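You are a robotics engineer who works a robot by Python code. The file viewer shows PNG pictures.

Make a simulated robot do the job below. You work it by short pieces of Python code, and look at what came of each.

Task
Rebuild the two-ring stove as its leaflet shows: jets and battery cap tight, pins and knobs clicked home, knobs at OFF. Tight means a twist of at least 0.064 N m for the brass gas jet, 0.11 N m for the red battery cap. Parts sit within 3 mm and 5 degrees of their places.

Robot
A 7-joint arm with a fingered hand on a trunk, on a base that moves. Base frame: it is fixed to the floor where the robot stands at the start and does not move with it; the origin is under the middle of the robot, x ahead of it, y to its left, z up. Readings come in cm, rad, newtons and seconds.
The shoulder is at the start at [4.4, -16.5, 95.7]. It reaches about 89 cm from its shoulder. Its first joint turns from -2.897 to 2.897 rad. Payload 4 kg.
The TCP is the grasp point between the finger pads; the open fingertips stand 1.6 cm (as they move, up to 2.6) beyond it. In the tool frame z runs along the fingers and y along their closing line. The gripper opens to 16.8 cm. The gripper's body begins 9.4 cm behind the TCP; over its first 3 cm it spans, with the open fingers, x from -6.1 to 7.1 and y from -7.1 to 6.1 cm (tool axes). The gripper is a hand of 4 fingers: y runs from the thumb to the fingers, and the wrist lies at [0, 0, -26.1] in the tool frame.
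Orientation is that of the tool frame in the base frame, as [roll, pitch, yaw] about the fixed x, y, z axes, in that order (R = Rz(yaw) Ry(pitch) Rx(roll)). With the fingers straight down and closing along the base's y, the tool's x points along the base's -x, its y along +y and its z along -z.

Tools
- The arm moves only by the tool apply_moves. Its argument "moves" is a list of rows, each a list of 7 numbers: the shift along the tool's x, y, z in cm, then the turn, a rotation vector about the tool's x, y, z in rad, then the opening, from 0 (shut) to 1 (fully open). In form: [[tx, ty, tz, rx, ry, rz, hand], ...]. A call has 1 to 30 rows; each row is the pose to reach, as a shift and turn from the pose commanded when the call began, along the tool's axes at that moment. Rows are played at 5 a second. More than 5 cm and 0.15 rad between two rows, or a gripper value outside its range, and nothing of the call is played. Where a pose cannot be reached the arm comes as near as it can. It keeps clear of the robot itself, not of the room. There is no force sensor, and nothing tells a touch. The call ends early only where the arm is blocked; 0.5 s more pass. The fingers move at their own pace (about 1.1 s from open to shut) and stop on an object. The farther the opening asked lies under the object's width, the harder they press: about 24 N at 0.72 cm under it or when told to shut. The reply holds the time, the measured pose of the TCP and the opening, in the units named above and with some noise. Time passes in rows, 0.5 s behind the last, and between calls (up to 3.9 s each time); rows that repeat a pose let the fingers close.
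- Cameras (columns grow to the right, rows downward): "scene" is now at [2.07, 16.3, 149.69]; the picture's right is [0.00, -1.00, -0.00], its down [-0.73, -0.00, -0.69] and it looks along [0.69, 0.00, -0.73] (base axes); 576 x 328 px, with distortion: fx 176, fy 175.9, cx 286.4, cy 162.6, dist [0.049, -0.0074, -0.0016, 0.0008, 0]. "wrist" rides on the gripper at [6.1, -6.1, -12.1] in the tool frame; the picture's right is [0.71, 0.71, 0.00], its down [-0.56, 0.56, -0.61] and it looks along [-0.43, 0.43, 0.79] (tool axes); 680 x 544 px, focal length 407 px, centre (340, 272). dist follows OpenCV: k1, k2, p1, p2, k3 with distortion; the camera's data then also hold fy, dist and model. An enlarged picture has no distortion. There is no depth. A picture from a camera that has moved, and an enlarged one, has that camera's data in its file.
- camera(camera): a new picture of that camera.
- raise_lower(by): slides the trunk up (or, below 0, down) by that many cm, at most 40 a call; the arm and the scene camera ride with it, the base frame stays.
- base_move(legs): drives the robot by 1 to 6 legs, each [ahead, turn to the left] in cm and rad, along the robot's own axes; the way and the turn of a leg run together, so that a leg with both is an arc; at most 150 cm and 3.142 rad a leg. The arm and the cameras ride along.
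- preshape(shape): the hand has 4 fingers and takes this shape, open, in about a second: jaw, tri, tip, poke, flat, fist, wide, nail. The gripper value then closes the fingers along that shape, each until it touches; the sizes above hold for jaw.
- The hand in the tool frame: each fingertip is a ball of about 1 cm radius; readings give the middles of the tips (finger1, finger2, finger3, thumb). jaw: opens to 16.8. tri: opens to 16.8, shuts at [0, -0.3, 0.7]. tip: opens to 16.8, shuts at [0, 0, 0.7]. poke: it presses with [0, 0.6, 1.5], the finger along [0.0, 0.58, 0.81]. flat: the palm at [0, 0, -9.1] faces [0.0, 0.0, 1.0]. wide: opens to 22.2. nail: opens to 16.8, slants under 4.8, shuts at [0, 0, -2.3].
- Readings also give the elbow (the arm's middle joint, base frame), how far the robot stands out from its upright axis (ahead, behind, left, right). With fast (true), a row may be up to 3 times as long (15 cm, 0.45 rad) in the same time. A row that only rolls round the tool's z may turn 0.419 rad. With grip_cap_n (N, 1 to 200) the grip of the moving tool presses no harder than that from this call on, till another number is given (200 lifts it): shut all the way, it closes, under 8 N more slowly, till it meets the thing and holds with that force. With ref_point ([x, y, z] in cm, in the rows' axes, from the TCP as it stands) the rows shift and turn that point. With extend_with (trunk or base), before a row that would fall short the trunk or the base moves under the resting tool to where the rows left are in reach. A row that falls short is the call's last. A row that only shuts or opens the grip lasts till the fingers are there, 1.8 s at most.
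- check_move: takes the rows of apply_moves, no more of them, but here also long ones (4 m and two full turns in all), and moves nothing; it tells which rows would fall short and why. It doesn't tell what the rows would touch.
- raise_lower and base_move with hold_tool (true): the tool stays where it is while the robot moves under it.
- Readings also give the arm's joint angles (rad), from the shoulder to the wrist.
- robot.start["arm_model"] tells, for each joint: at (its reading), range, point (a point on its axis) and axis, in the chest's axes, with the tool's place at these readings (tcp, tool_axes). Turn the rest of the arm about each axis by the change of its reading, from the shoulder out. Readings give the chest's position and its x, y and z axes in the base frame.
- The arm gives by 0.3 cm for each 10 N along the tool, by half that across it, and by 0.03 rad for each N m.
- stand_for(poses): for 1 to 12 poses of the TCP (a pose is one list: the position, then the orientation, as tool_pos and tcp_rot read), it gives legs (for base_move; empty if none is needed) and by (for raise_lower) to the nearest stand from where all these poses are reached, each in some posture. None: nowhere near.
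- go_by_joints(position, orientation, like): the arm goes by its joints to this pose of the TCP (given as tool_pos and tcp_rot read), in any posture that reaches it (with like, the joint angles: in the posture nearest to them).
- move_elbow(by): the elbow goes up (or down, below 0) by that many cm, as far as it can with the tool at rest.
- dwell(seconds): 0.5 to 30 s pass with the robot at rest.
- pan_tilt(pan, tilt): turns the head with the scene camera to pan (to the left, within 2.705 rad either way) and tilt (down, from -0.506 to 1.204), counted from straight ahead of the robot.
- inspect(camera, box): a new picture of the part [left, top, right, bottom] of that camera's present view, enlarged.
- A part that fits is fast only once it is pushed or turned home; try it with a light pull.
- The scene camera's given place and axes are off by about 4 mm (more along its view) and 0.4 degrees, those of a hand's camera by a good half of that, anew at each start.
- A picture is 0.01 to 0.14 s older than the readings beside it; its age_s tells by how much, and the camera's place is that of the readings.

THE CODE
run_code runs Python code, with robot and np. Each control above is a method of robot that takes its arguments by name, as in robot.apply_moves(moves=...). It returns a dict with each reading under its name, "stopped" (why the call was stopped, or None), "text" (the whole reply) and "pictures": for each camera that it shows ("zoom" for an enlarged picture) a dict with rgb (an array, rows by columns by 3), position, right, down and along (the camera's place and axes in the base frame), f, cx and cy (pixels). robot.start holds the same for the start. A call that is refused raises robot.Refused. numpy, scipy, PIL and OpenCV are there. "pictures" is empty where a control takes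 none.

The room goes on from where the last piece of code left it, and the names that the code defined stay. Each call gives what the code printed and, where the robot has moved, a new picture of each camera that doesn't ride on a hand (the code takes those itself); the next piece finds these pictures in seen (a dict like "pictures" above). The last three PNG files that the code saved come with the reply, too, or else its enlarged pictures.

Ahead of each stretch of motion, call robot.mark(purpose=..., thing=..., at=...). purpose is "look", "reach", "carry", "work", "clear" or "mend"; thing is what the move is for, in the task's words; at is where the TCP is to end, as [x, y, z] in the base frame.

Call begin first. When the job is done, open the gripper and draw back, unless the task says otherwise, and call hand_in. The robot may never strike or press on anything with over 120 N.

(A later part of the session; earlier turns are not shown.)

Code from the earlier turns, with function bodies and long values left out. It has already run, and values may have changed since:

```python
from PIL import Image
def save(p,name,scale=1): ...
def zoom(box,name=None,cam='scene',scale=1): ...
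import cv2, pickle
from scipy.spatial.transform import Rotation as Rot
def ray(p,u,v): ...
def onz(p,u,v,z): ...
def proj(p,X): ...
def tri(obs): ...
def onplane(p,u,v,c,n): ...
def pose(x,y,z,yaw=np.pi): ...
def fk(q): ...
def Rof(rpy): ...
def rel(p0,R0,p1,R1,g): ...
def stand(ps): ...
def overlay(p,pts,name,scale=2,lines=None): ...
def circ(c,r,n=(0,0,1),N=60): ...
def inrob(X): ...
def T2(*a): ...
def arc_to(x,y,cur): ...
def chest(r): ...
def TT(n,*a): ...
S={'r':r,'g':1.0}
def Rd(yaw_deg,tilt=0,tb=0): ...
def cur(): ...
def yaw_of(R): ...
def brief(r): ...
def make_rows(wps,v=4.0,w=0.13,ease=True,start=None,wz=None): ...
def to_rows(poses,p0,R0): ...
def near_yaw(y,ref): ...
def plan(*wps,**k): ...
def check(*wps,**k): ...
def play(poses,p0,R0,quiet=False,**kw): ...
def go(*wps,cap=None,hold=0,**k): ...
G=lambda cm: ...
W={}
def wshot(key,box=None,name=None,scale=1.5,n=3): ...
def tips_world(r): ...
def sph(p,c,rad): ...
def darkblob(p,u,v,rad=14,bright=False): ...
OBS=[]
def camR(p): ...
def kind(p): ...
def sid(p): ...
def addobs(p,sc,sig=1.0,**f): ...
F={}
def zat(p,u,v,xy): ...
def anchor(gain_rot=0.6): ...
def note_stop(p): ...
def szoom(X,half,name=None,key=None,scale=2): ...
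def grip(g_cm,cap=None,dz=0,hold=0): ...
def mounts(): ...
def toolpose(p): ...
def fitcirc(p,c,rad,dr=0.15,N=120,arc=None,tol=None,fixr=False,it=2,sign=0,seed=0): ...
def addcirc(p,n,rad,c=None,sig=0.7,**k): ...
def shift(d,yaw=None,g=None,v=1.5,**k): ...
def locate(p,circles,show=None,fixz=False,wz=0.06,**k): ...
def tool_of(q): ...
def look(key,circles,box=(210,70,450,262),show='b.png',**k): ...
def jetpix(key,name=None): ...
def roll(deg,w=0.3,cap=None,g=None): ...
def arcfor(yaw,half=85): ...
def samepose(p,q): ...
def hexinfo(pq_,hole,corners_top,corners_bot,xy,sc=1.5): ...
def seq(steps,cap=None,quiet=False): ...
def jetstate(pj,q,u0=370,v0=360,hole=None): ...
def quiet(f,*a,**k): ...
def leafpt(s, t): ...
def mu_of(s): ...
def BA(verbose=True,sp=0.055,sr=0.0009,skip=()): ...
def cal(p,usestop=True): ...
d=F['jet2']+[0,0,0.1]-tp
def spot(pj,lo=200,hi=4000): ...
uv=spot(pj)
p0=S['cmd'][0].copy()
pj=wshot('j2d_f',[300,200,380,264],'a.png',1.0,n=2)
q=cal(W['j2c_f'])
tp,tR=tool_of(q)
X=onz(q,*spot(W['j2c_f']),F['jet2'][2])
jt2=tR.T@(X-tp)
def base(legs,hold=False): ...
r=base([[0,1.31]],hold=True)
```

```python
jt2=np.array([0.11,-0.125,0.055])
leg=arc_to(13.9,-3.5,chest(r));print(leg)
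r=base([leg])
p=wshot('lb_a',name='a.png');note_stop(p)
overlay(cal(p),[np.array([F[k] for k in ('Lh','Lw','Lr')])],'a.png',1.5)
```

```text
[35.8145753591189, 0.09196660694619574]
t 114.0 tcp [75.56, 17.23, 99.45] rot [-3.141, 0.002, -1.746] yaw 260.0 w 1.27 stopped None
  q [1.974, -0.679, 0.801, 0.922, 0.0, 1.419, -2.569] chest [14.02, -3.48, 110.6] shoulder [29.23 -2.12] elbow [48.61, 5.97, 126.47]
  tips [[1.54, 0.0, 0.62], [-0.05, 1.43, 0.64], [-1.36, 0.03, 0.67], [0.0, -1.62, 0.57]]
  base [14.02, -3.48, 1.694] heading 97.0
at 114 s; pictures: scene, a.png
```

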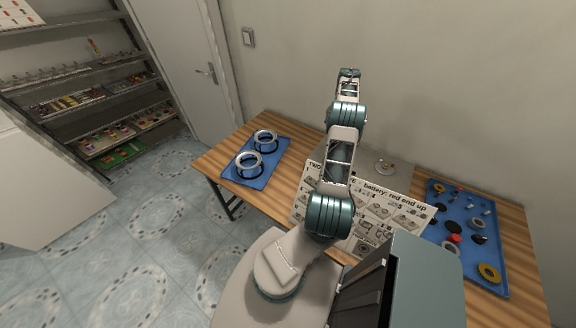

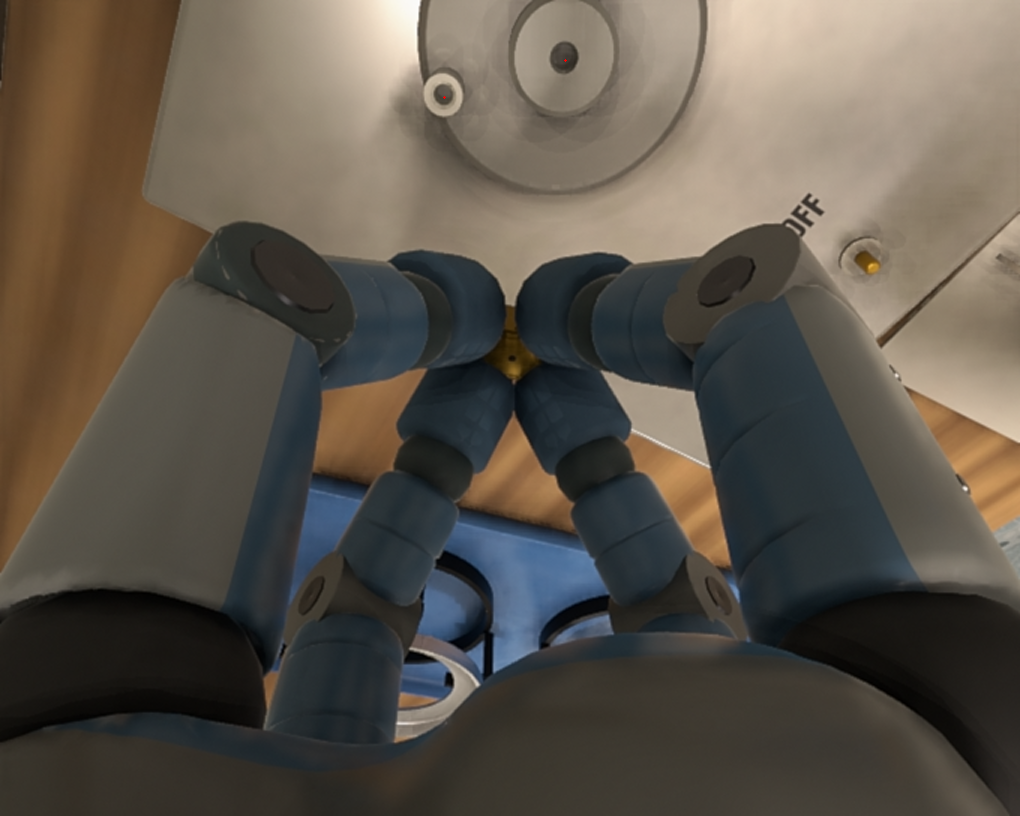

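```python
p=wshot('lb_a_z',[265,0,480,172],'c.png');
addcirc(p,'Lh',0.437,dr=0.2,sig=1);addcirc(p,'Lw',0.598,dr=0.25,fixr=True,sig=1)
print(fitcirc(cal(p),F['Lh'],1.5,dr=0.2)[:3])
F['Lpl']=np.r_[F['Lh'][:2],89.11];addcirc(p,'Lpl',4.585,dr=0.3,arc=(30,200),sig=2)
p=wshot('lb_a_sp',[550,145,610,193])
r=go(([77.1,12.15,96.6],270,0))
p=wshot('lb_b_z',[200,20,450,220],'b.png');note_stop(p)
for n,rad in (('Lh',0.437),('Lw',0.598),('Lr',0.598)):
    try: addcirc(p,n,rad,dr=0.25,sig=1)
    except Exception as e: print(n,e)
addcirc(p,'Lpl',4.585,dr=0.3,arc=arcfor(270),sig=2)
save(W['lb_a_sp'],'a.png')
```

```text
Lh fit [77.152, 12.126, 90.406] r 0.438 share 1.00
Lw fit [79.647, 15.065, 90.567] r 0.603 share 1.00
(array([77.15, 12.13, 90.41]), np.float64(1.499027977571236), np.float64(0.8666666666666667))
Lpl fit [77.148, 12.139, 89.11] r 4.592 share 0.72
t 115.1 tcp [77.19, 12.24, 96.57] rot [3.138, 0.001, -1.572] yaw 269.9 w 1.21 stopped None
  q [2.042, -0.656, 0.845, 0.942, -0.005, 1.358, -2.826] chest [14.01, -3.48, 110.6] shoulder [28.87 -3.19] elbow [49.86, 3.67, 125.49]
  tips [[1.54, 0.0, 0.62], [-0.05, 1.43, 0.64], [-1.36, 0.03, 0.67], [0.0, -1.62, 0.57]]
Lh fit [77.118, 12.211, 90.406] r 0.438 share 1.00
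Lw fit [79.647, 15.153, 90.567] r 0.563 share 0.53
Lr fit [80.056, 9.714, 90.575] r 0.602 share 1.00
Lpl fit [77.141, 12.195, 89.11] r 4.595 share 1.02
at 115 s; pictures: scene, c.png, b.png, a.png
```

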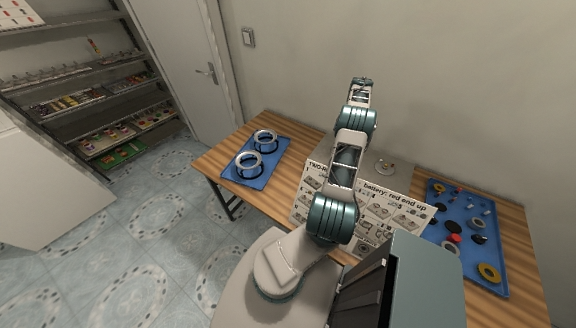

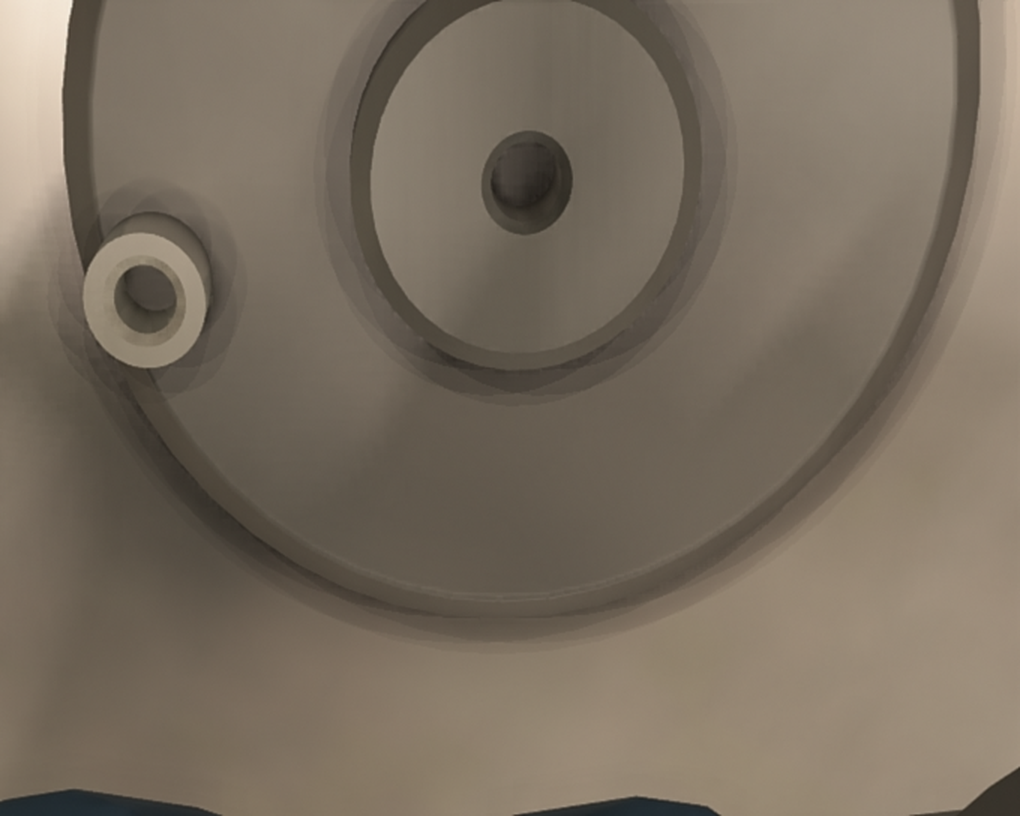

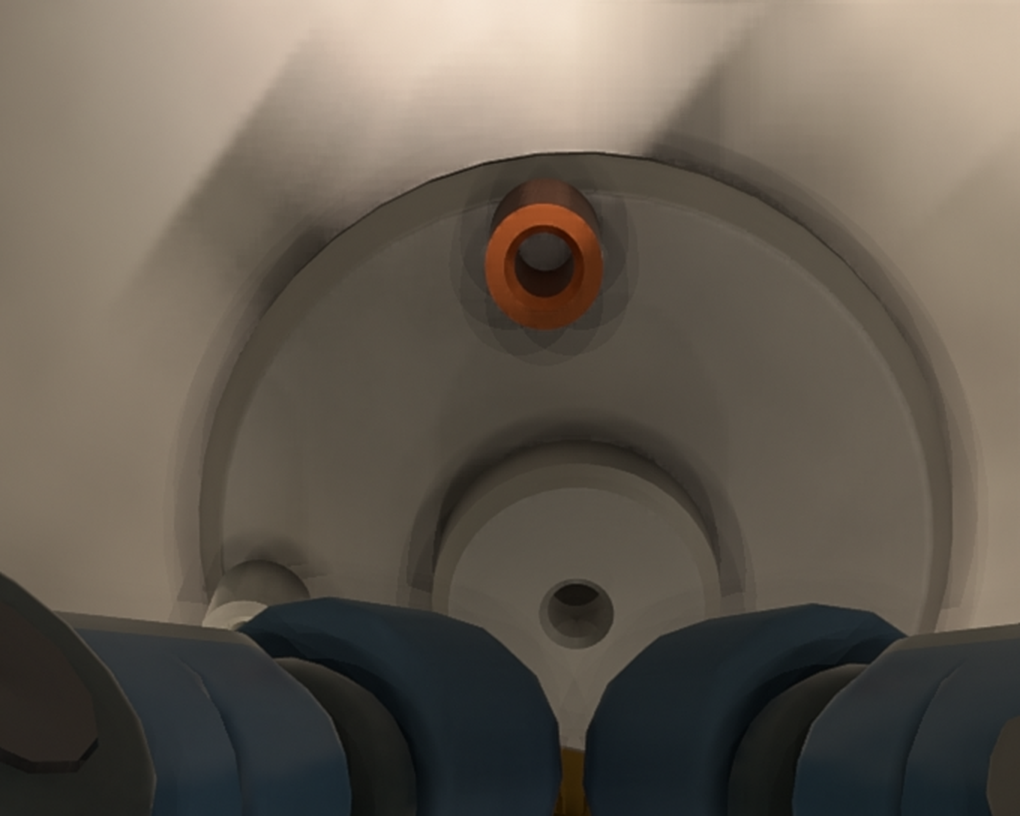

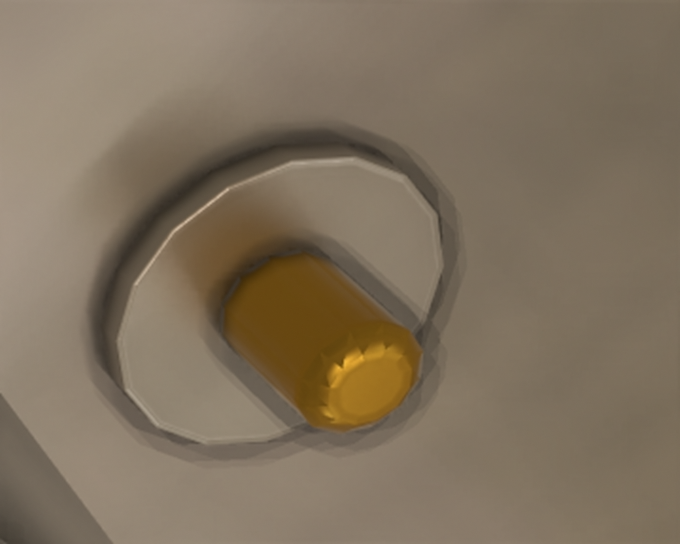

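```python
i=max(i for i,o in enumerate(OBS) if o['n']=='Lw');OBS.pop(i)
addobs(W['lb_a_sp'],1,3,spL=(369,386))
BA(verbose=['Lh','Lw','Lr','Lpl','Rh','spL'])
PLL=(F['Lpl'].copy(),4.588,dict(arc=arcfor(270),dr=0.25,fixr=True))
tp,tR=toolpose(W['lb_b_z']);d=F['Lh']-(tp+tR@jt2);print(tp,d,tR[:,2].round(4).tolist())
r=shift([d[0],d[1],d[2]+2.25])
q,tp,tR=look('lb_c',[(F['Lr'],0.598),PLL]);print('jet-hole',tp+tR@jt2-F['Lh'])
```

```text
wrist [-0.    0.28  0.24] [-3.8 -4.4  4.6] [0.04 0.14 0.18] scene [ 0.05 -0.02  0.65] [ 6.  -2.2 -6.2]
  Lh [77.13 12.15 90.39] [0.04 0.04 0.24]
  Lpl [77.1  12.18 88.95] [0.06 0.05 0.3 ]
  Lr [80.06  9.65 90.56] [0.05 0.04 0.24]
  Lw [79.63 15.09 90.56] [0.05 0.04 0.24]
  Rh [ 78.88 -10.76  90.38] [0.03 0.02 0.23]
  spL [63.16 11.04 90.12] [0.06 0.04 0.23]
rms 0.42 []
[77.13 12.14 96.61] [-0.13  0.12 -6.17] [-0.0033, 0.0008, -1.0]
t 116.4 tcp [76.98, 12.27, 92.66] rot [3.138, -0.001, -1.573] yaw 269.9 w 1.24 stopped None
  q [2.066, -0.691, 0.881, 1.019, 0.0, 1.244, -2.82] chest [14.01, -3.49, 110.6] shoulder [28.73 -3.57] elbow [49.91, 3.28, 124.41]
  tips [[1.54, 0.0, 0.62], [-0.05, 1.43, 0.64], [-1.36, 0.03, 0.67], [0.0, -1.62, 0.57]]
   circ [80.06  9.65 90.56] d [-0.    0.03] r 0.606/0.598 share 1.01
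   circ [77.1  12.18 88.95] d [0.03 0.  ] r 4.600/4.588 share 0.71
   shift [-0.06, 0.043, -0.288]
   tool [76.855, 12.266, 92.38] axis [-0.0025, -0.0005, -1.0] cmd [76.97 12.27 92.68]
jet-hole [-0.15  0.    1.93]
at 116 s; pictures: scene, b.png
```

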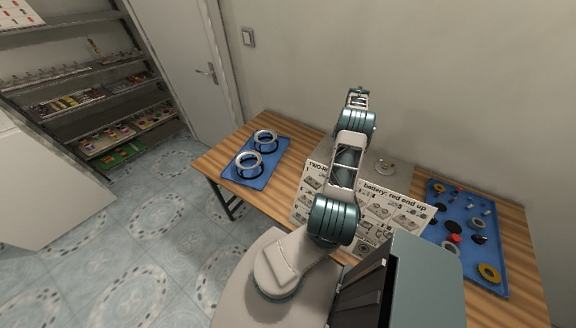

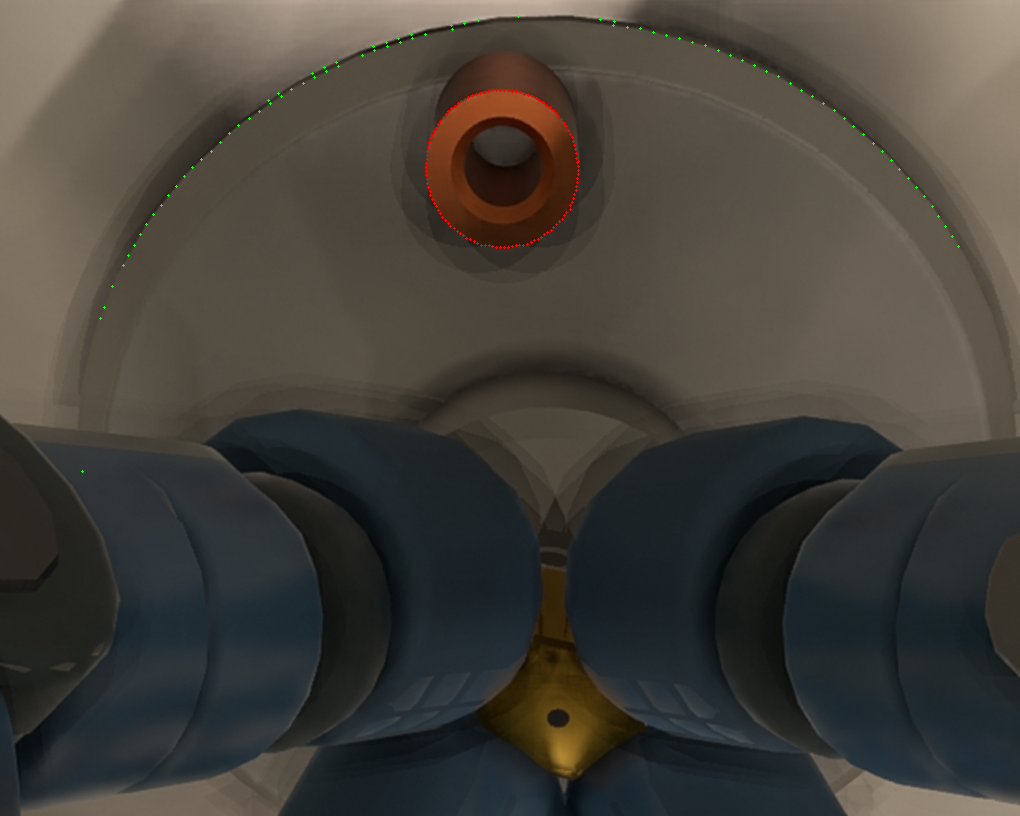

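```python
B={}
for s_,c in (('L',[77.13,12.15]),('R',[78.89,-10.765])):
    c=np.array(c)
    B[s_]=dict(h=np.r_[c,90.42],pl=np.r_[c,89.11],r=np.r_[c+[2.94,-2.505],90.61],w=np.r_[c+[2.50,2.93],90.61])
def bc(s_,which,yaw=None):
    yaw=S['yaw'] if yaw is None else yaw;out=[]
    for ch in which:
        if ch in 'rw': out.append((B[s_][ch],0.599,dict(fixr=True)))
        if ch=='p': out.append((B[s_]['pl'],4.588,dict(arc=arcfor(yaw),dr=0.3,fixr=True)))
        if ch=='b': out.append((B[s_]['h'],1.5 if s_=='L' else 1.1,dict(arc=arcfor(yaw,25),dr=0.1,fixr=True)))
    return out
q=locate(W['lb_c'],bc('L','rp'),dr=0.25);tp,tR=tool_of(q);print(tp,'jet-hole',tp+tR@jt2-B['L']['h'])
q=locate(W['lb_b_z'],bc('L','rp')+[(B['L']['h'],0.437)],dr=0.25);print(tool_of(q)[0])
```

```text
circ [80.07  9.64 90.61] d [-0.    0.03] r 0.604/0.599 share 1.02
   circ [77.13 12.15 89.11] d [0.01 0.01] r 4.603/4.588 share 0.74
   shift [-0.032, 0.013, -0.151]
[76.88 12.24 92.52] jet-hole [-0.12 -0.02  2.04]
   circ [80.07  9.64 90.61] d [-0.01  0.06] r 0.601/0.599 share 1.00
   circ [77.13 12.15 89.11] d [0.02 0.04] r 4.591/4.588 share 0.97
   circ [77.13 12.15 90.42] d [-0.01  0.06] r 0.438/0.437 share 1.00
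   shift [-0.014, -0.036, -0.072]
[77.11 12.16 96.56]
at 116 s; pictures: none, as the robot has not moved
```

```python
r=seq([('d',[0.1,0.02,-0.08]),('d',[0,0,-0.6],0.3)],cap=10)
q,tp,tR=look('lb_d',bc('L','rp'));print('jet-hole',tp+tR@jt2-B['L']['h'])
pj=wshot('lb_d_f',[300,200,380,264],'a.png',1.0,n=2);jetstate(pj,q,hole=B['L']['h'])
```

```text
t 117.5 tcp [76.99, 12.36, 92.15] rot [3.138, -0.001, -1.573] yaw 269.9 w 1.22 stopped None
  q [2.061, -0.686, 0.892, 1.016, 0.0, 1.237, -2.82] chest [13.99, -3.52, 110.6] shoulder [28.74 -3.53] elbow [50.27, 3.65, 124.51]
  tips [[1.54, 0.0, 0.62], [-0.07, 1.31, 0.69], [-1.17, -0.01, 0.72], [0.0, -1.62, 0.57]]
   circ [80.07  9.64 90.61] d [-0.03  0.03] r 0.602/0.599 share 0.98
   circ [77.13 12.15 89.11] d [-0.02  0.02] r 4.596/4.588 share 0.73
   shift [0.002, -0.002, -0.104]
   tool [76.987, 12.294, 92.136] axis [-0.0033, -0.0011, -1.0] cmd [77.07 12.29 92.  ]
jet-hole [-0.02  0.03  1.66]
   jet px [355.7 327.8] top above boss 1.69 lateral [-0. -0.]
at 117 s; pictures: scene, b.png, a.png
```

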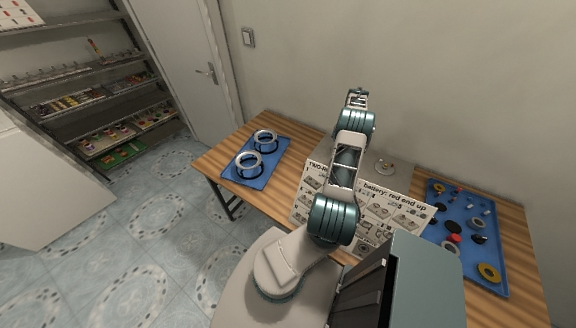

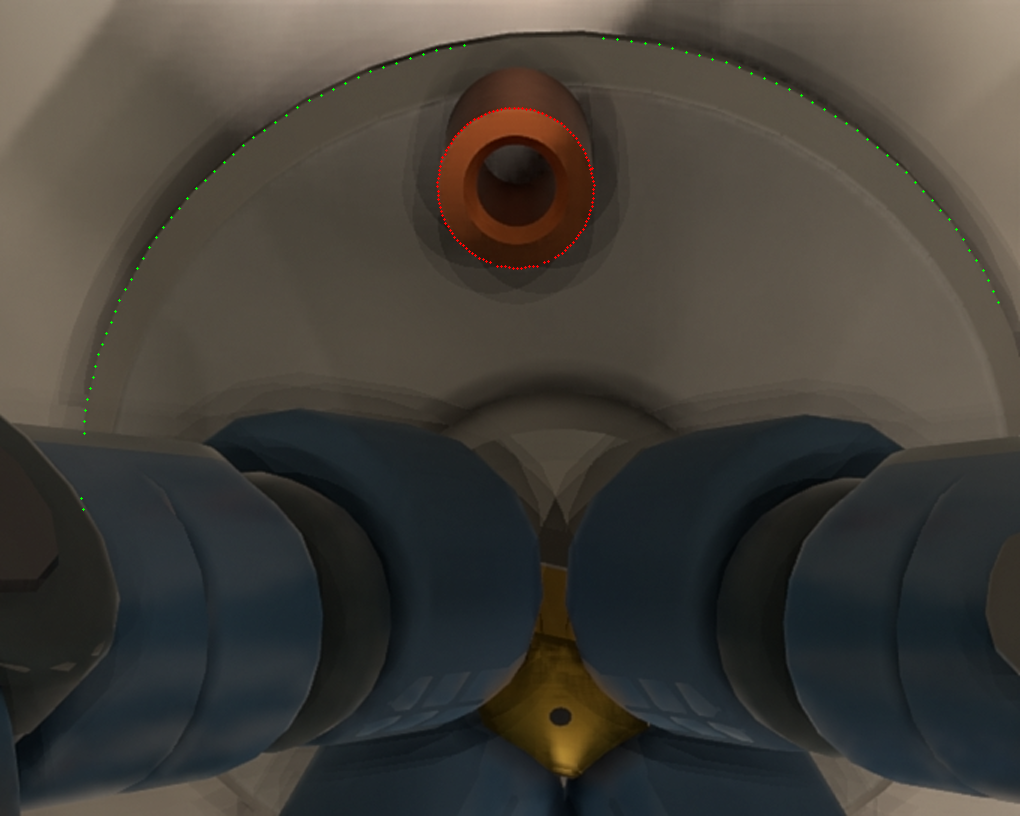

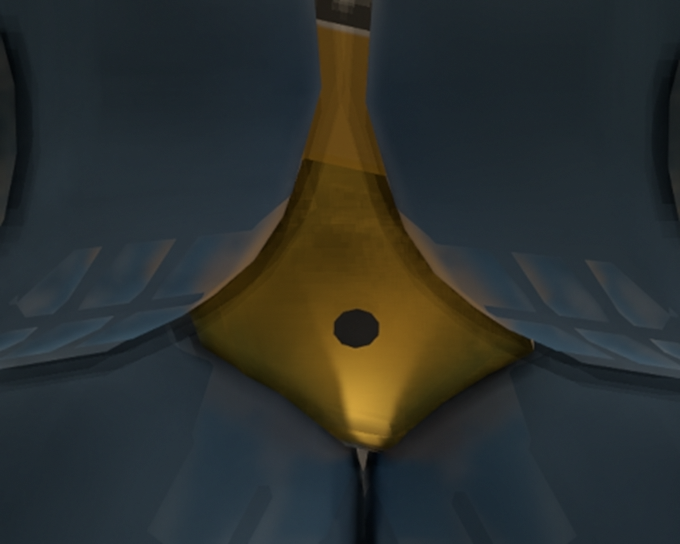

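```python
def roll_about(deg,ref,w=0.3,cap=None,dz=0):
    n=max(1,int(np.ceil(abs(np.radians(deg))/w)));g=S['g'];ref=np.array([ref[0],ref[1],0.])
    rows=([[0,0,-dz,0,0,0,g]] if dz else [])+[[0,0,-dz,0,0,float(np.radians(deg)*(i+1)/n),g] for i in range(n)]
    r=robot.apply_moves(moves=rows,ref_point=[float(x) for x in ref],**({'grip_cap_n':cap} if cap else {}));S['r']=r
    p0,R0=S['cmd'];R1=R0@Rot.from_rotvec([0,0,np.radians(deg)]).as_matrix()
    S['cmd']=(p0+R0@ref-R1@ref+[0,0,dz],R1);S['yaw']-=deg
    if r['stopped'] or 'short' in r['text']: print('!!',r['text'])
    brief(r);return r
robot.mark(purpose='work',thing='brass gas jet',at=[77.1,12.15,91.9])
r=roll_about(328,jt2,cap=10,dz=-0.12)
q,tp,tR=look('lb_e',bc('L','rwp'),box=(220,70,460,262));print('tool-hole',tp-B['L']['h'])
pj=wshot('lb_e_f',[300,200,380,264],'a.png',1.0,n=2);jetstate(pj,q,hole=B['L']['h'])
```

```text
t 122.2 tcp [76.92, 12.27, 92.02] rot [3.14, 0.0, -1.015] yaw 301.8 w 1.34 stopped None
  q [1.552, -0.016, 0.754, 1.267, 0.002, 1.124, 2.74] chest [13.98, -3.52, 110.64] shoulder [29.67  4.78] elbow [50.1, 7.98, 127.16]
  tips [[1.54, 0.0, 0.62], [0.0, 1.28, 0.54], [-1.18, -0.01, 0.62], [0.0, -1.62, 0.57]]
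   circ [80.07  9.64 90.61] d [-0.07  0.07] r 0.598/0.599 share 1.00
   circ [79.63 15.08 90.61] d [-0.06  0.07] r 0.604/0.599 share 0.50
   circ [77.13 12.15 89.11] d [-0.    0.07] r 4.581/4.588 share 0.82
   shift [0.032, -0.063, -0.045]
   tool [76.922, 12.205, 92.0] axis [-0.0019, -0.0007, -1.0] cmd [77.03 12.21 91.88]
tool-hole [-0.21  0.06  1.58]
   jet px [357. 335.] top above boss 1.63 lateral [-0. -0.]
at 122 s; pictures: scene, b.png, a.png
```

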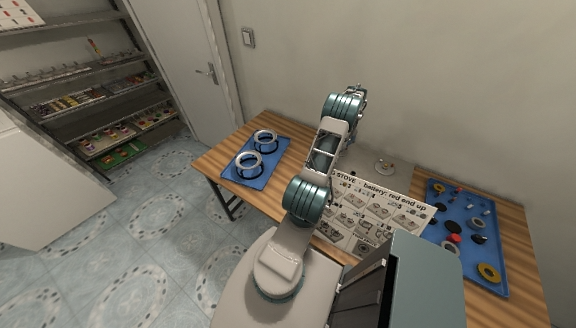

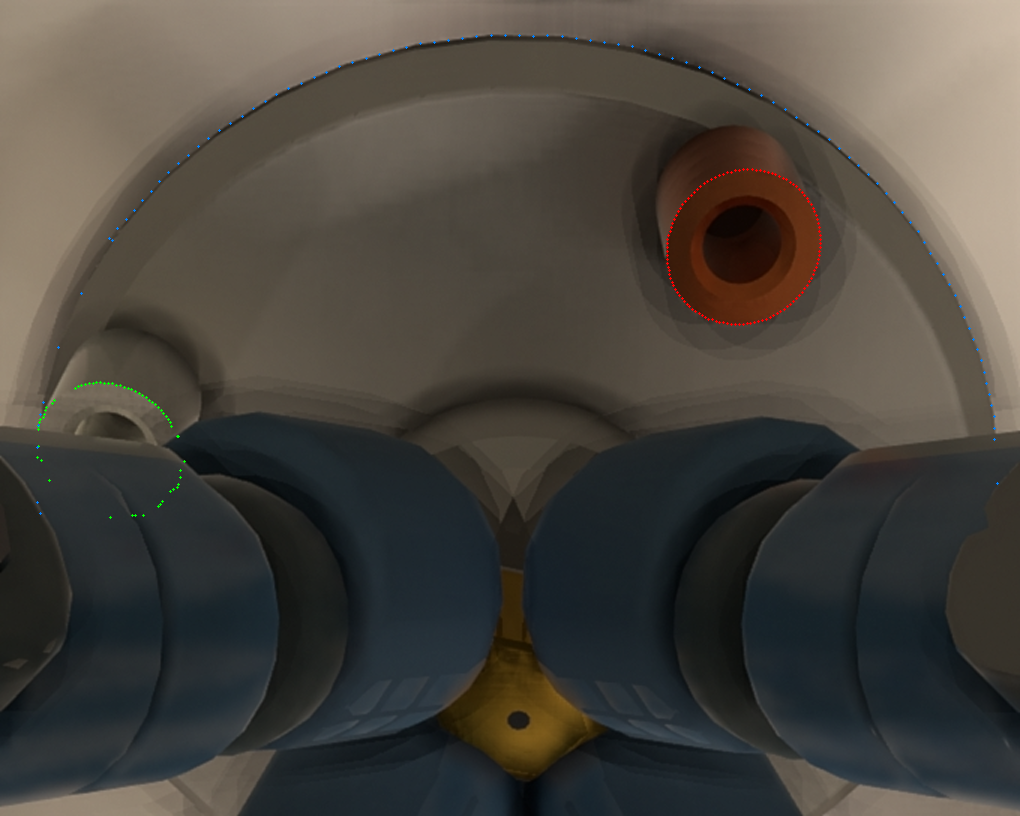

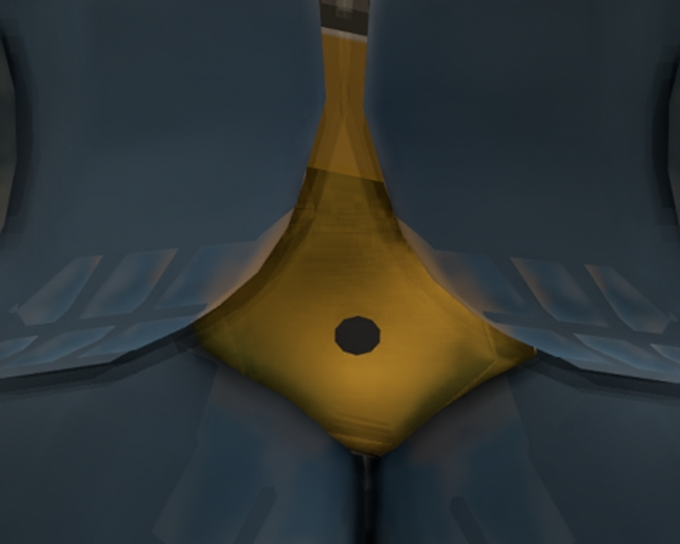

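```python
def meas(key,s_='L',which='rp',name='a.png'):
    q,tp,tR=quiet(look,key,bc(s_,which),box=(220,70,460,262),show=None);print('   tool-hole',tp-B[s_]['h'],'cmd',S['cmd'][0])
    pj=wshot(key+'_f',[300,200,380,264],name,1.0,n=2)
    try: jetstate(pj,q,hole=B[s_]['h'])
    except Exception as e: print('   no jet seen')
    return q,pj
r=seq([('d',[0,0,0.3]),('g',2.7),('d',[0.15,-0.06,0.3]),('r',-330,0.41),('d',[0,0,-0.35]),('g',0)],cap=10,quiet=True)
meas('lb_f',name='c.png')
r=seq([('r',330)],cap=10);meas('lb_g',name='b.png');
```

```text
tool-hole [-0.03 -0.04  1.7 ] cmd [77.18 12.15 92.13]
   jet px [343.1 359.3] top above boss 1.61 lateral [-0. -0.]
t 132.7 tcp [77.11, 12.23, 92.1] rot [-3.14, 0.0, -1.018] yaw 301.7 w 1.11 stopped None
  q [1.59, -0.065, 0.754, 1.264, 0.002, 1.124, 2.756] chest [14.03, -3.52, 110.6] shoulder [29.79  4.16] elbow [49.87, 7.91, 127.21]
  tips [[1.39, -0.03, 0.55], [0.04, 1.3, 0.74], [-1.51, -0.03, 0.62], [0.08, -1.32, 0.61]]
   tool-hole [-0.07 -0.05  1.54] cmd [77.18 12.15 92.13]
   jet px [342.7 355.1] top above boss 1.50 lateral [-0.   -0.02]
at 133 s; pictures: scene, c.png, b.png
```

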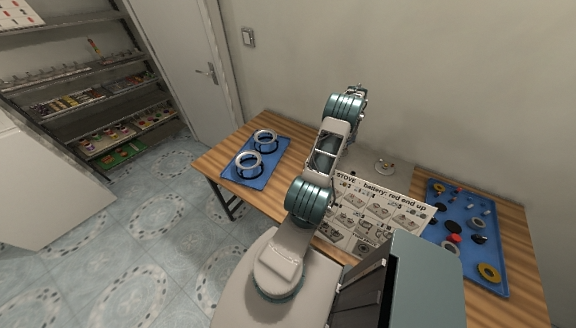

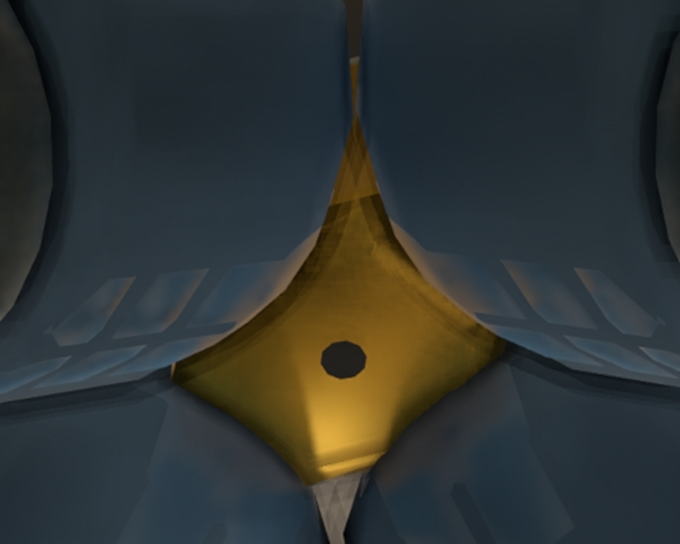

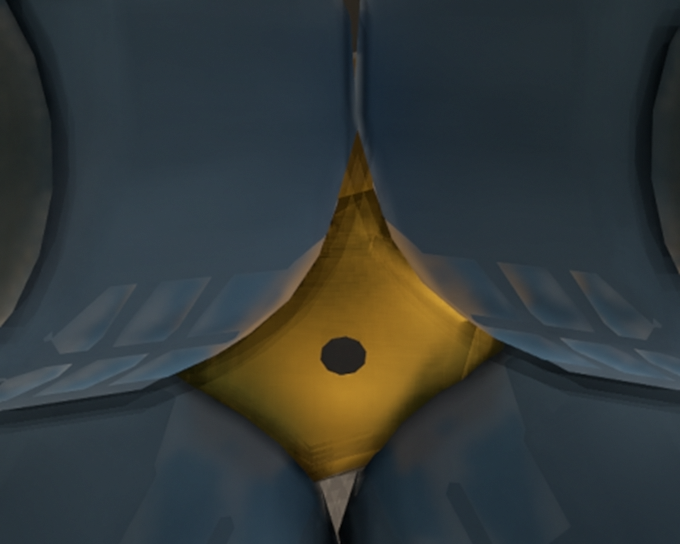

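```python
r=seq([('g',2.7),('d',[0,0,0.35]),('r',-330,0.41),('d',[0,0,-0.45]),('g',0)],cap=10,quiet=True)
meas('lb_h',name='c.png')
r=seq([('r',330)],cap=10);meas('lb_i',name='b.png');
```

```text
tool-hole [-0.01  0.09  1.66] cmd [77.18 12.15 92.03]
   jet px [369.5 339.3] top above boss 1.51 lateral [-0. -0.]
t 142.9 tcp [76.94, 12.27, 91.87] rot [3.14, 0.0, -1.019] yaw 301.6 w 0.65 stopped None
  q [1.587, -0.061, 0.759, 1.255, 0.003, 1.127, 2.754] chest [13.89, -3.43, 110.69] shoulder [29.65  4.29] elbow [50.1, 7.79, 127.06]
  tips [[1.42, 0.02, 0.77], [-0.02, 1.48, 0.78], [-1.31, -0.02, 0.54], [0.04, -1.38, 0.68]]
   tool-hole [-0.07  0.07  1.47] cmd [77.18 12.15 92.03]
   jet px [371.2 346.9] top above boss 1.40 lateral [-0.   -0.02]
at 143 s; pictures: scene, c.png, b.png
```

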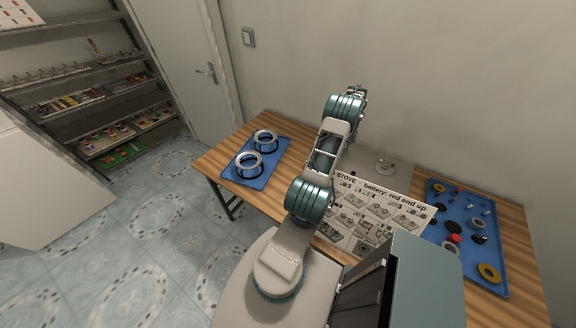

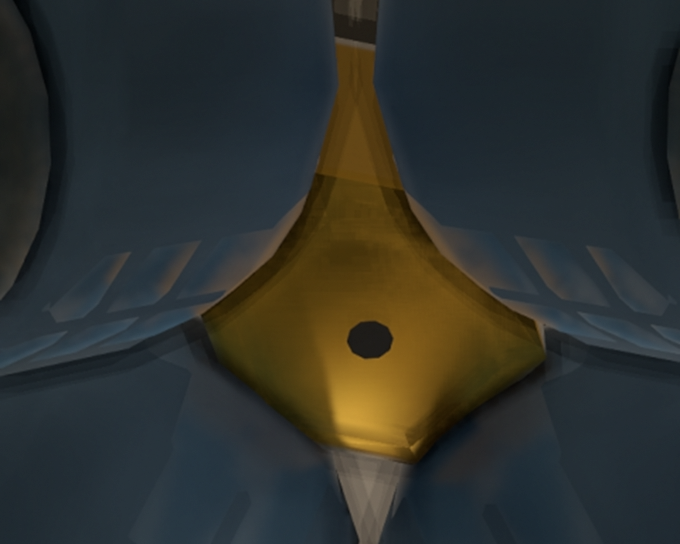

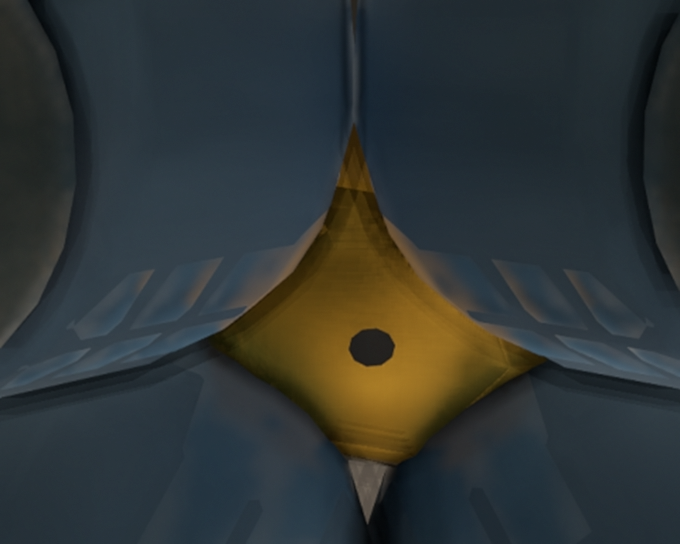

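```python
r=seq([('g',2.7),('d',[0,0,0.4]),('r',-330,0.41),('d',[0.03,-0.05,-0.55]),('g',0),('d',[0,0,-0.15])],cap=15,quiet=True)
meas('lb_j',name='c.png')
r=seq([('r',140)],cap=15);meas('lb_k',which='p',name='b.png');
r=seq([('r',85,0.25)],cap=15);meas('lb_l',which='p',name='a.png');
```

```text
tool-hole [ 0.08 -0.19  1.32] cmd [77.21 12.1  91.73]
   jet px [337.5 422. ] top above boss 1.42 lateral [-0.01 -0.01]
t 151.5 tcp [76.96, 12.26, 91.78] rot [-3.133, -0.002, 2.307] yaw 132.2 w 1.06 stopped None
  q [1.936, -0.522, 0.84, 1.124, 0.002, 1.187, -0.457] chest [13.82, -3.46, 110.62] shoulder [29.19 -1.48] elbow [50.53, 4.59, 125.41]
  tips [[1.36, -0.07, 0.58], [-0.03, 1.41, 0.59], [-1.58, 0.0, 0.68], [0.0, -1.25, 0.59]]
   tool-hole [-0.16  0.08  1.33] cmd [77.21 12.1  91.73]
   jet px [340.4 416.2] top above boss 1.42 lateral [0.   0.01]
t 153.2 tcp [77.2, 12.36, 91.74] rot [3.141, 0.002, 0.827] yaw 47.4 w 1.06 stopped None
  q [1.799, -0.349, 0.798, 1.199, 0.002, 1.145, 0.984] chest [13.95, -3.5, 110.59] shoulder [29.71  0.71] elbow [50.38, 5.83, 126.43]
  tips [[1.19, -0.02, 0.64], [-0.03, 1.41, 0.59], [-1.58, 0.0, 0.68], [0.0, -1.25, 0.59]]
   tool-hole [0.06 0.19 1.34] cmd [77.21 12.1  91.73]
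   jet px [340.1 419.1] top above boss 1.42 lateral [0.01 0.  ]
at 153 s; pictures: scene, c.png, b.png, a.png
```

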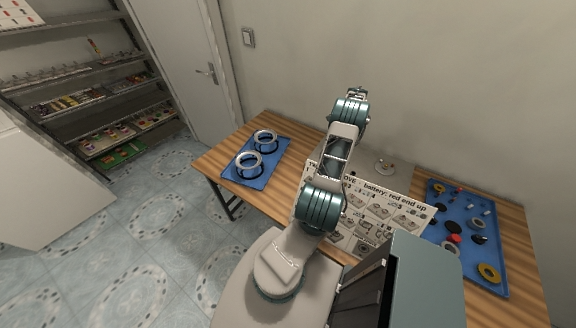

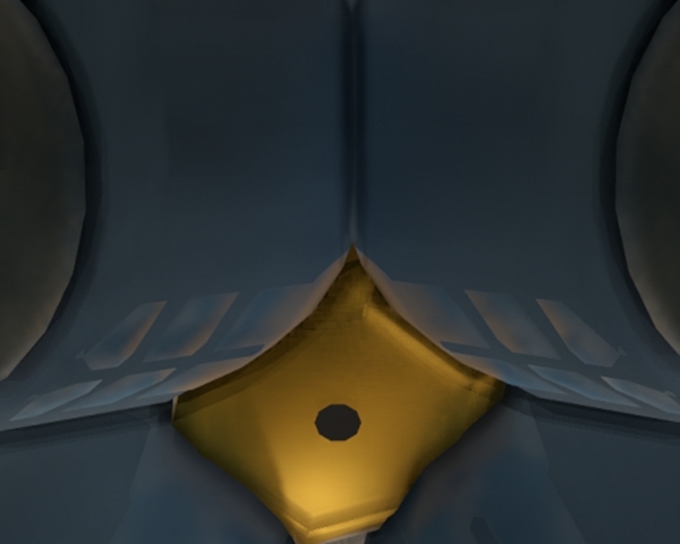

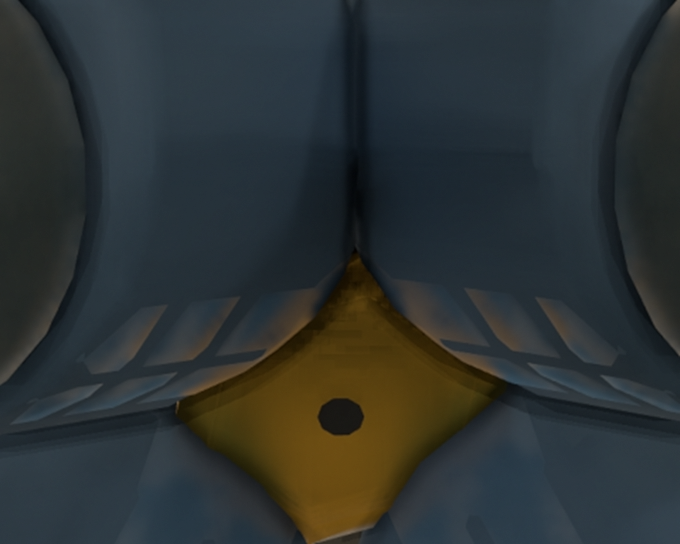

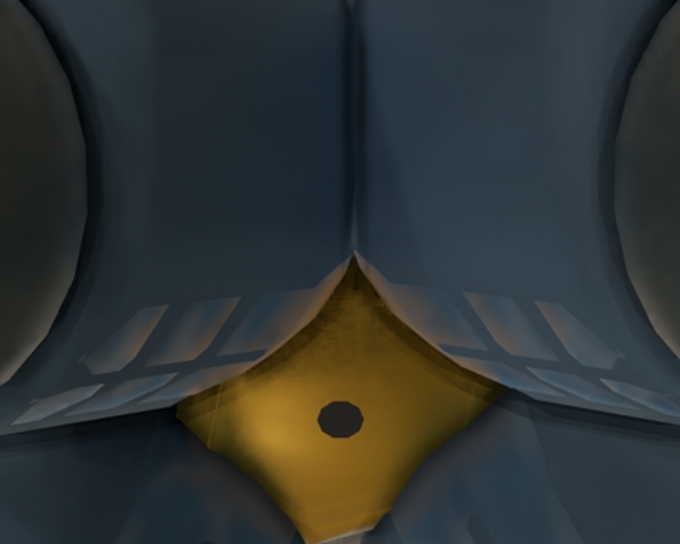

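```python
r=seq([('r',50,0.2)],cap=15);meas('lb_m',which='wp',name='b.png');
r=seq([('r',50,0.2)],cap=15);meas('lb_n',which='rp',name='a.png');
```

```text
t 154.7 tcp [77.33, 12.3, 91.69] rot [-3.139, -0.001, -0.052] yaw 357.0 w 1.0 stopped None
  q [1.672, -0.173, 0.773, 1.244, -0.005, 1.121, 1.822] chest [13.98, -3.51, 110.6] shoulder [29.83  2.8 ] elbow [50.34, 6.57, 127.0]
  tips [[1.19, -0.02, 0.64], [-0.03, 1.41, 0.59], [-1.58, 0.0, 0.68], [-0.02, -1.34, 0.55]]
   tool-hole [0.18 0.07 1.3 ] cmd [77.21 12.1  91.73]
   jet px [339.1 416.8] top above boss 1.37 lateral [ 0. -0.]
t 156.2 tcp [77.29, 12.07, 91.72] rot [-3.138, -0.001, -0.925] yaw 307.0 w 0.99 stopped None
  q [1.583, -0.054, 0.764, 1.258, 0.003, 1.115, 2.656] chest [13.98, -3.54, 110.6] shoulder [29.73  4.25] elbow [50.22, 7.61, 127.05]
  tips [[1.19, -0.02, 0.64], [-0.03, 1.41, 0.59], [-1.58, 0.0, 0.68], [-0.02, -1.34, 0.55]]
   tool-hole [ 0.13 -0.1   1.21] cmd [77.21 12.1  91.73]
   jet px [340.  416.5] top above boss 1.34 lateral [-0.   -0.02]
at 156 s; pictures: scene, b.png, a.png
```

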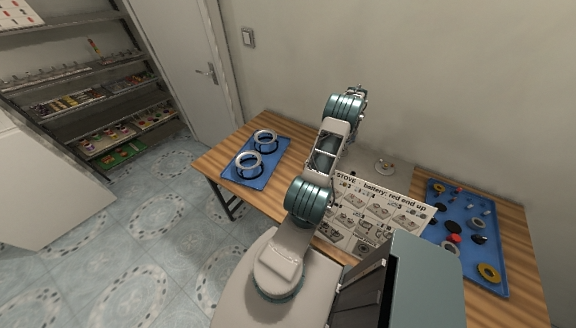

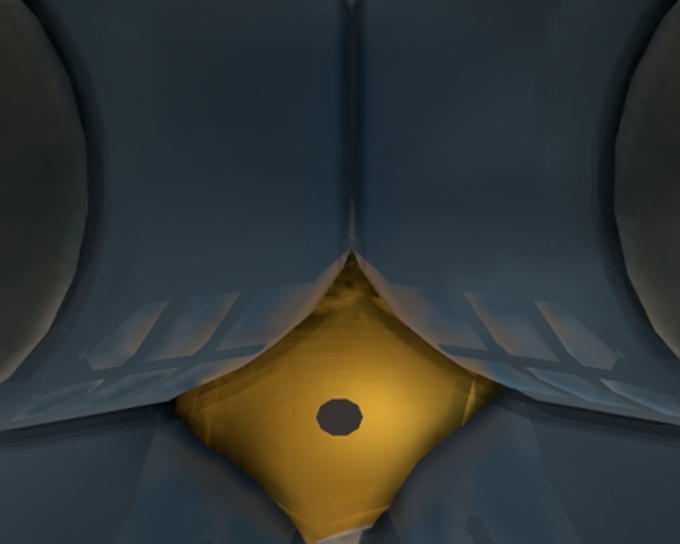

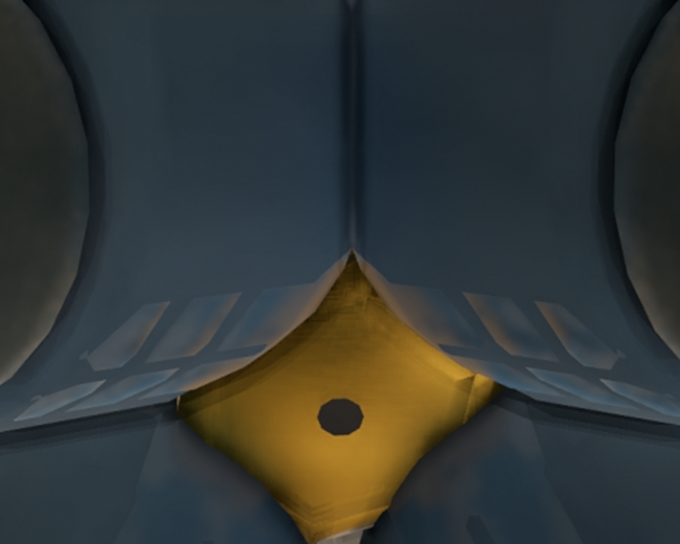

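```python
r=seq([('g',2.7),('d',[0,0,0.6]),('r',-210,0.41),('d',[0,0,-0.5]),('g',0),('d',[0,0,-0.15])],cap=15,quiet=True)
meas('lb_o',which='p',name='c.png')
r=seq([('r',45,0.2)],cap=15);meas('lb_p',which='p',name='b.png');
```

```text
tool-hole [0.08 0.11 1.33] cmd [77.21 12.1  91.68]
   jet px [338.3 353. ] top above boss 1.36 lateral [-0.    0.01]
t 162.4 tcp [77.15, 12.14, 91.63] rot [3.14, -0.002, 1.953] yaw 111.9 w 1.28 stopped None
  q [1.894, -0.464, 0.819, 1.155, -0.005, 1.164, -0.113] chest [13.99, -3.48, 110.46] shoulder [29.51 -0.83] elbow [50.65, 4.8, 125.77]
  tips [[1.3, 0.03, 0.59], [0.03, 1.29, 0.59], [-1.35, 0.03, 0.62], [0.02, -1.47, 0.63]]
   tool-hole [0.11 0.04 1.29] cmd [77.21 12.1  91.68]
   jet px [337.1 361.8] top above boss 1.35 lateral [0.   0.01]
at 162 s; pictures: scene, c.png, b.png
```

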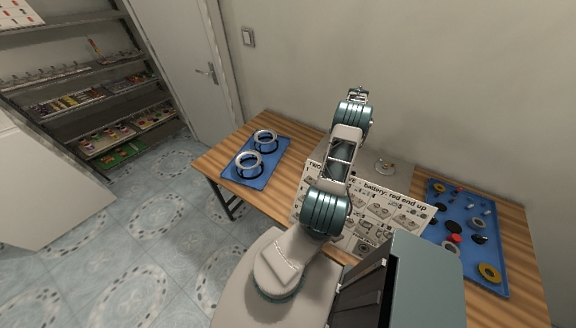

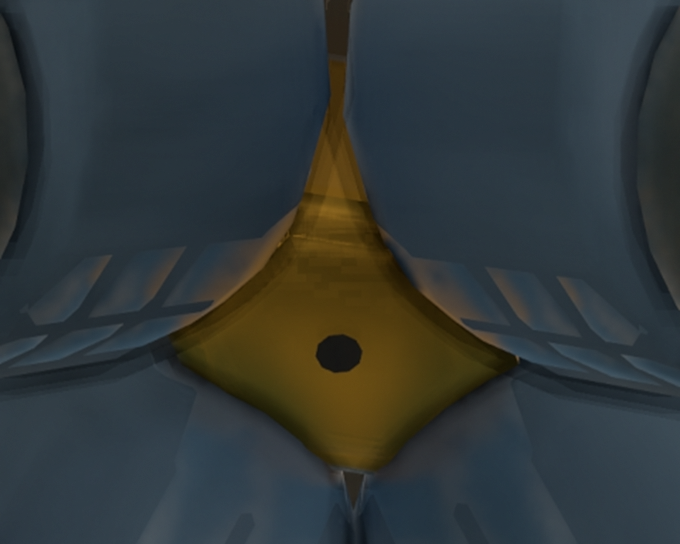

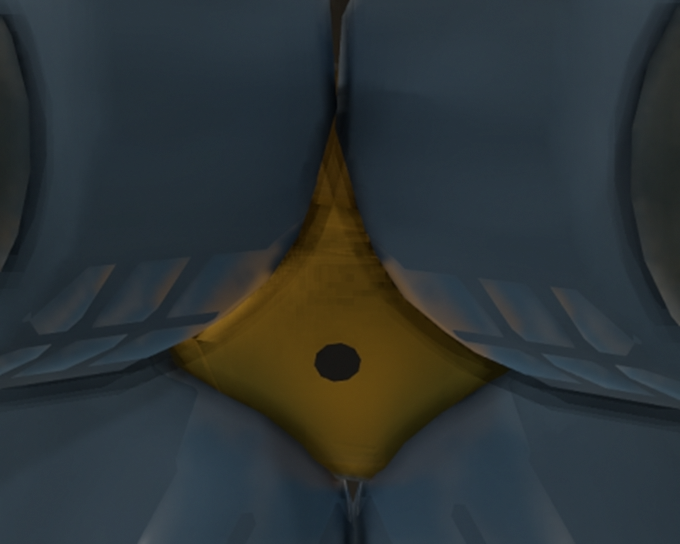

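```python
r=seq([('r',35,0.16)],cap=15);meas('lb_q',which='p',name=None);
def strip(keys,name,crop=(150,160,540,520),gain=None):
    ims=[]
    for k in keys:
        im=W[k]['rgb'][crop[1]:crop[3],crop[0]:crop[2]].astype(np.float32)
        g=cv2.cvtColor(im.astype(np.uint8),cv2.COLOR_RGB2LAB);g[...,0]=cv2.createCLAHE(4.0,(3,3)).apply(g[...,0])
        ims.append(cv2.cvtColor(g,cv2.COLOR_LAB2RGB))
    Image.fromarray(np.hstack(ims)).save(name)
strip(['lb_o_f','lb_p_f','lb_q_f'],'a.png')
```

```text
t 163.7 tcp [77.23, 12.23, 91.77] rot [-3.141, 0.001, 1.343] yaw 76.9 w 1.22 stopped None
  q [1.855, -0.417, 0.813, 1.173, 0.003, 1.157, 0.48] chest [14.03, -3.52, 110.63] shoulder [29.67 -0.23] elbow [50.27, 5.46, 126.04]
  tips [[1.3, 0.03, 0.59], [0.03, 1.29, 0.59], [-1.39, 0.01, 0.61], [0.02, -1.47, 0.63]]
   tool-hole [ 0.12 -0.03  1.31] cmd [77.21 12.1  91.68]
   jet px [334.7 358.3] top above boss 1.35 lateral [0.01 0.  ]
at 164 s; pictures: scene, a.png
```

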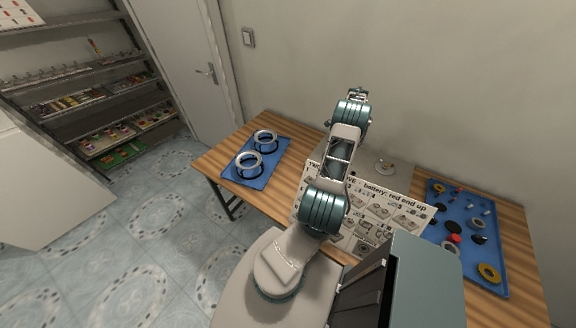

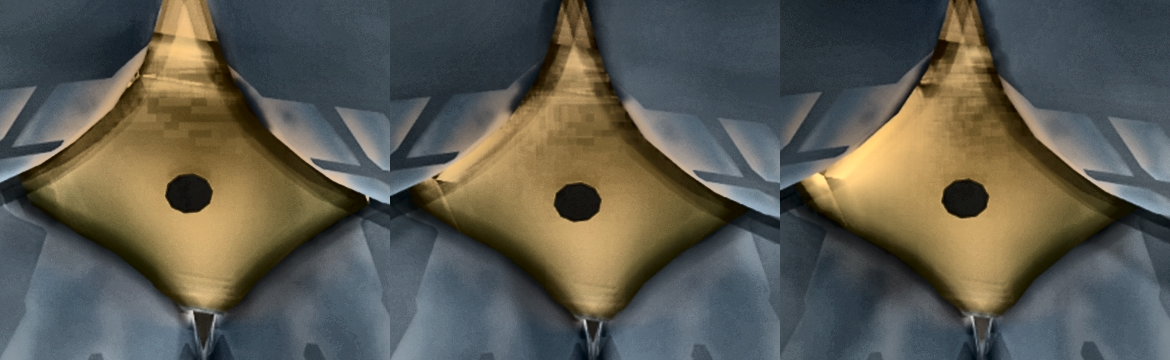

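```python
keys=[]
for i in range(3):
    r=seq([('r',45,0.2)],cap=15,quiet=True);k='lb_r%d'%i;meas(k,which='p',name=None);keys.append(k+'_f')
    lag=(np.degrees(r['tcp_rot'][2])-S['yaw']+180)%360-180;print('lag',round(lag,2),'q7',r['joint angles'][6],r['fingertips'])
    if lag>0.35: break
strip(keys,'a.png')
```

```text
tool-hole [ 0.08 -0.08  1.29] cmd [77.21 12.1  91.68]
   jet px [333.3 364.8] top above boss 1.33 lateral [ 0.01 -0.  ]
lag -0.03 q7 1.234 [[1.3, 0.03, 0.59], [0.03, 1.29, 0.59], [-1.39, 0.01, 0.61], [0.02, -1.47, 0.63]]
   tool-hole [-0.02 -0.26  1.34] cmd [77.21 12.1  91.68]
   jet px [306.3 343.3] top above boss 1.36 lateral [ 0. -0.]
lag 0.17 q7 1.983 [[1.3, 0.03, 0.59], [-0.11, 1.06, 0.49], [-1.39, 0.01, 0.61], [-0.05, -1.62, 0.68]]
   tool-hole [-0.22 -0.38  1.42] cmd [77.21 12.1  91.68]
   jet px [257.1 349. ] top above boss 1.44 lateral [-0.   -0.01]
lag -0.04 q7 2.74 [[1.06, 0.05, 0.6], [-0.02, 0.99, 0.5], [-1.53, 0.02, 0.73], [-0.05, -1.62, 0.68]]
at 168 s; pictures: scene, a.png
```

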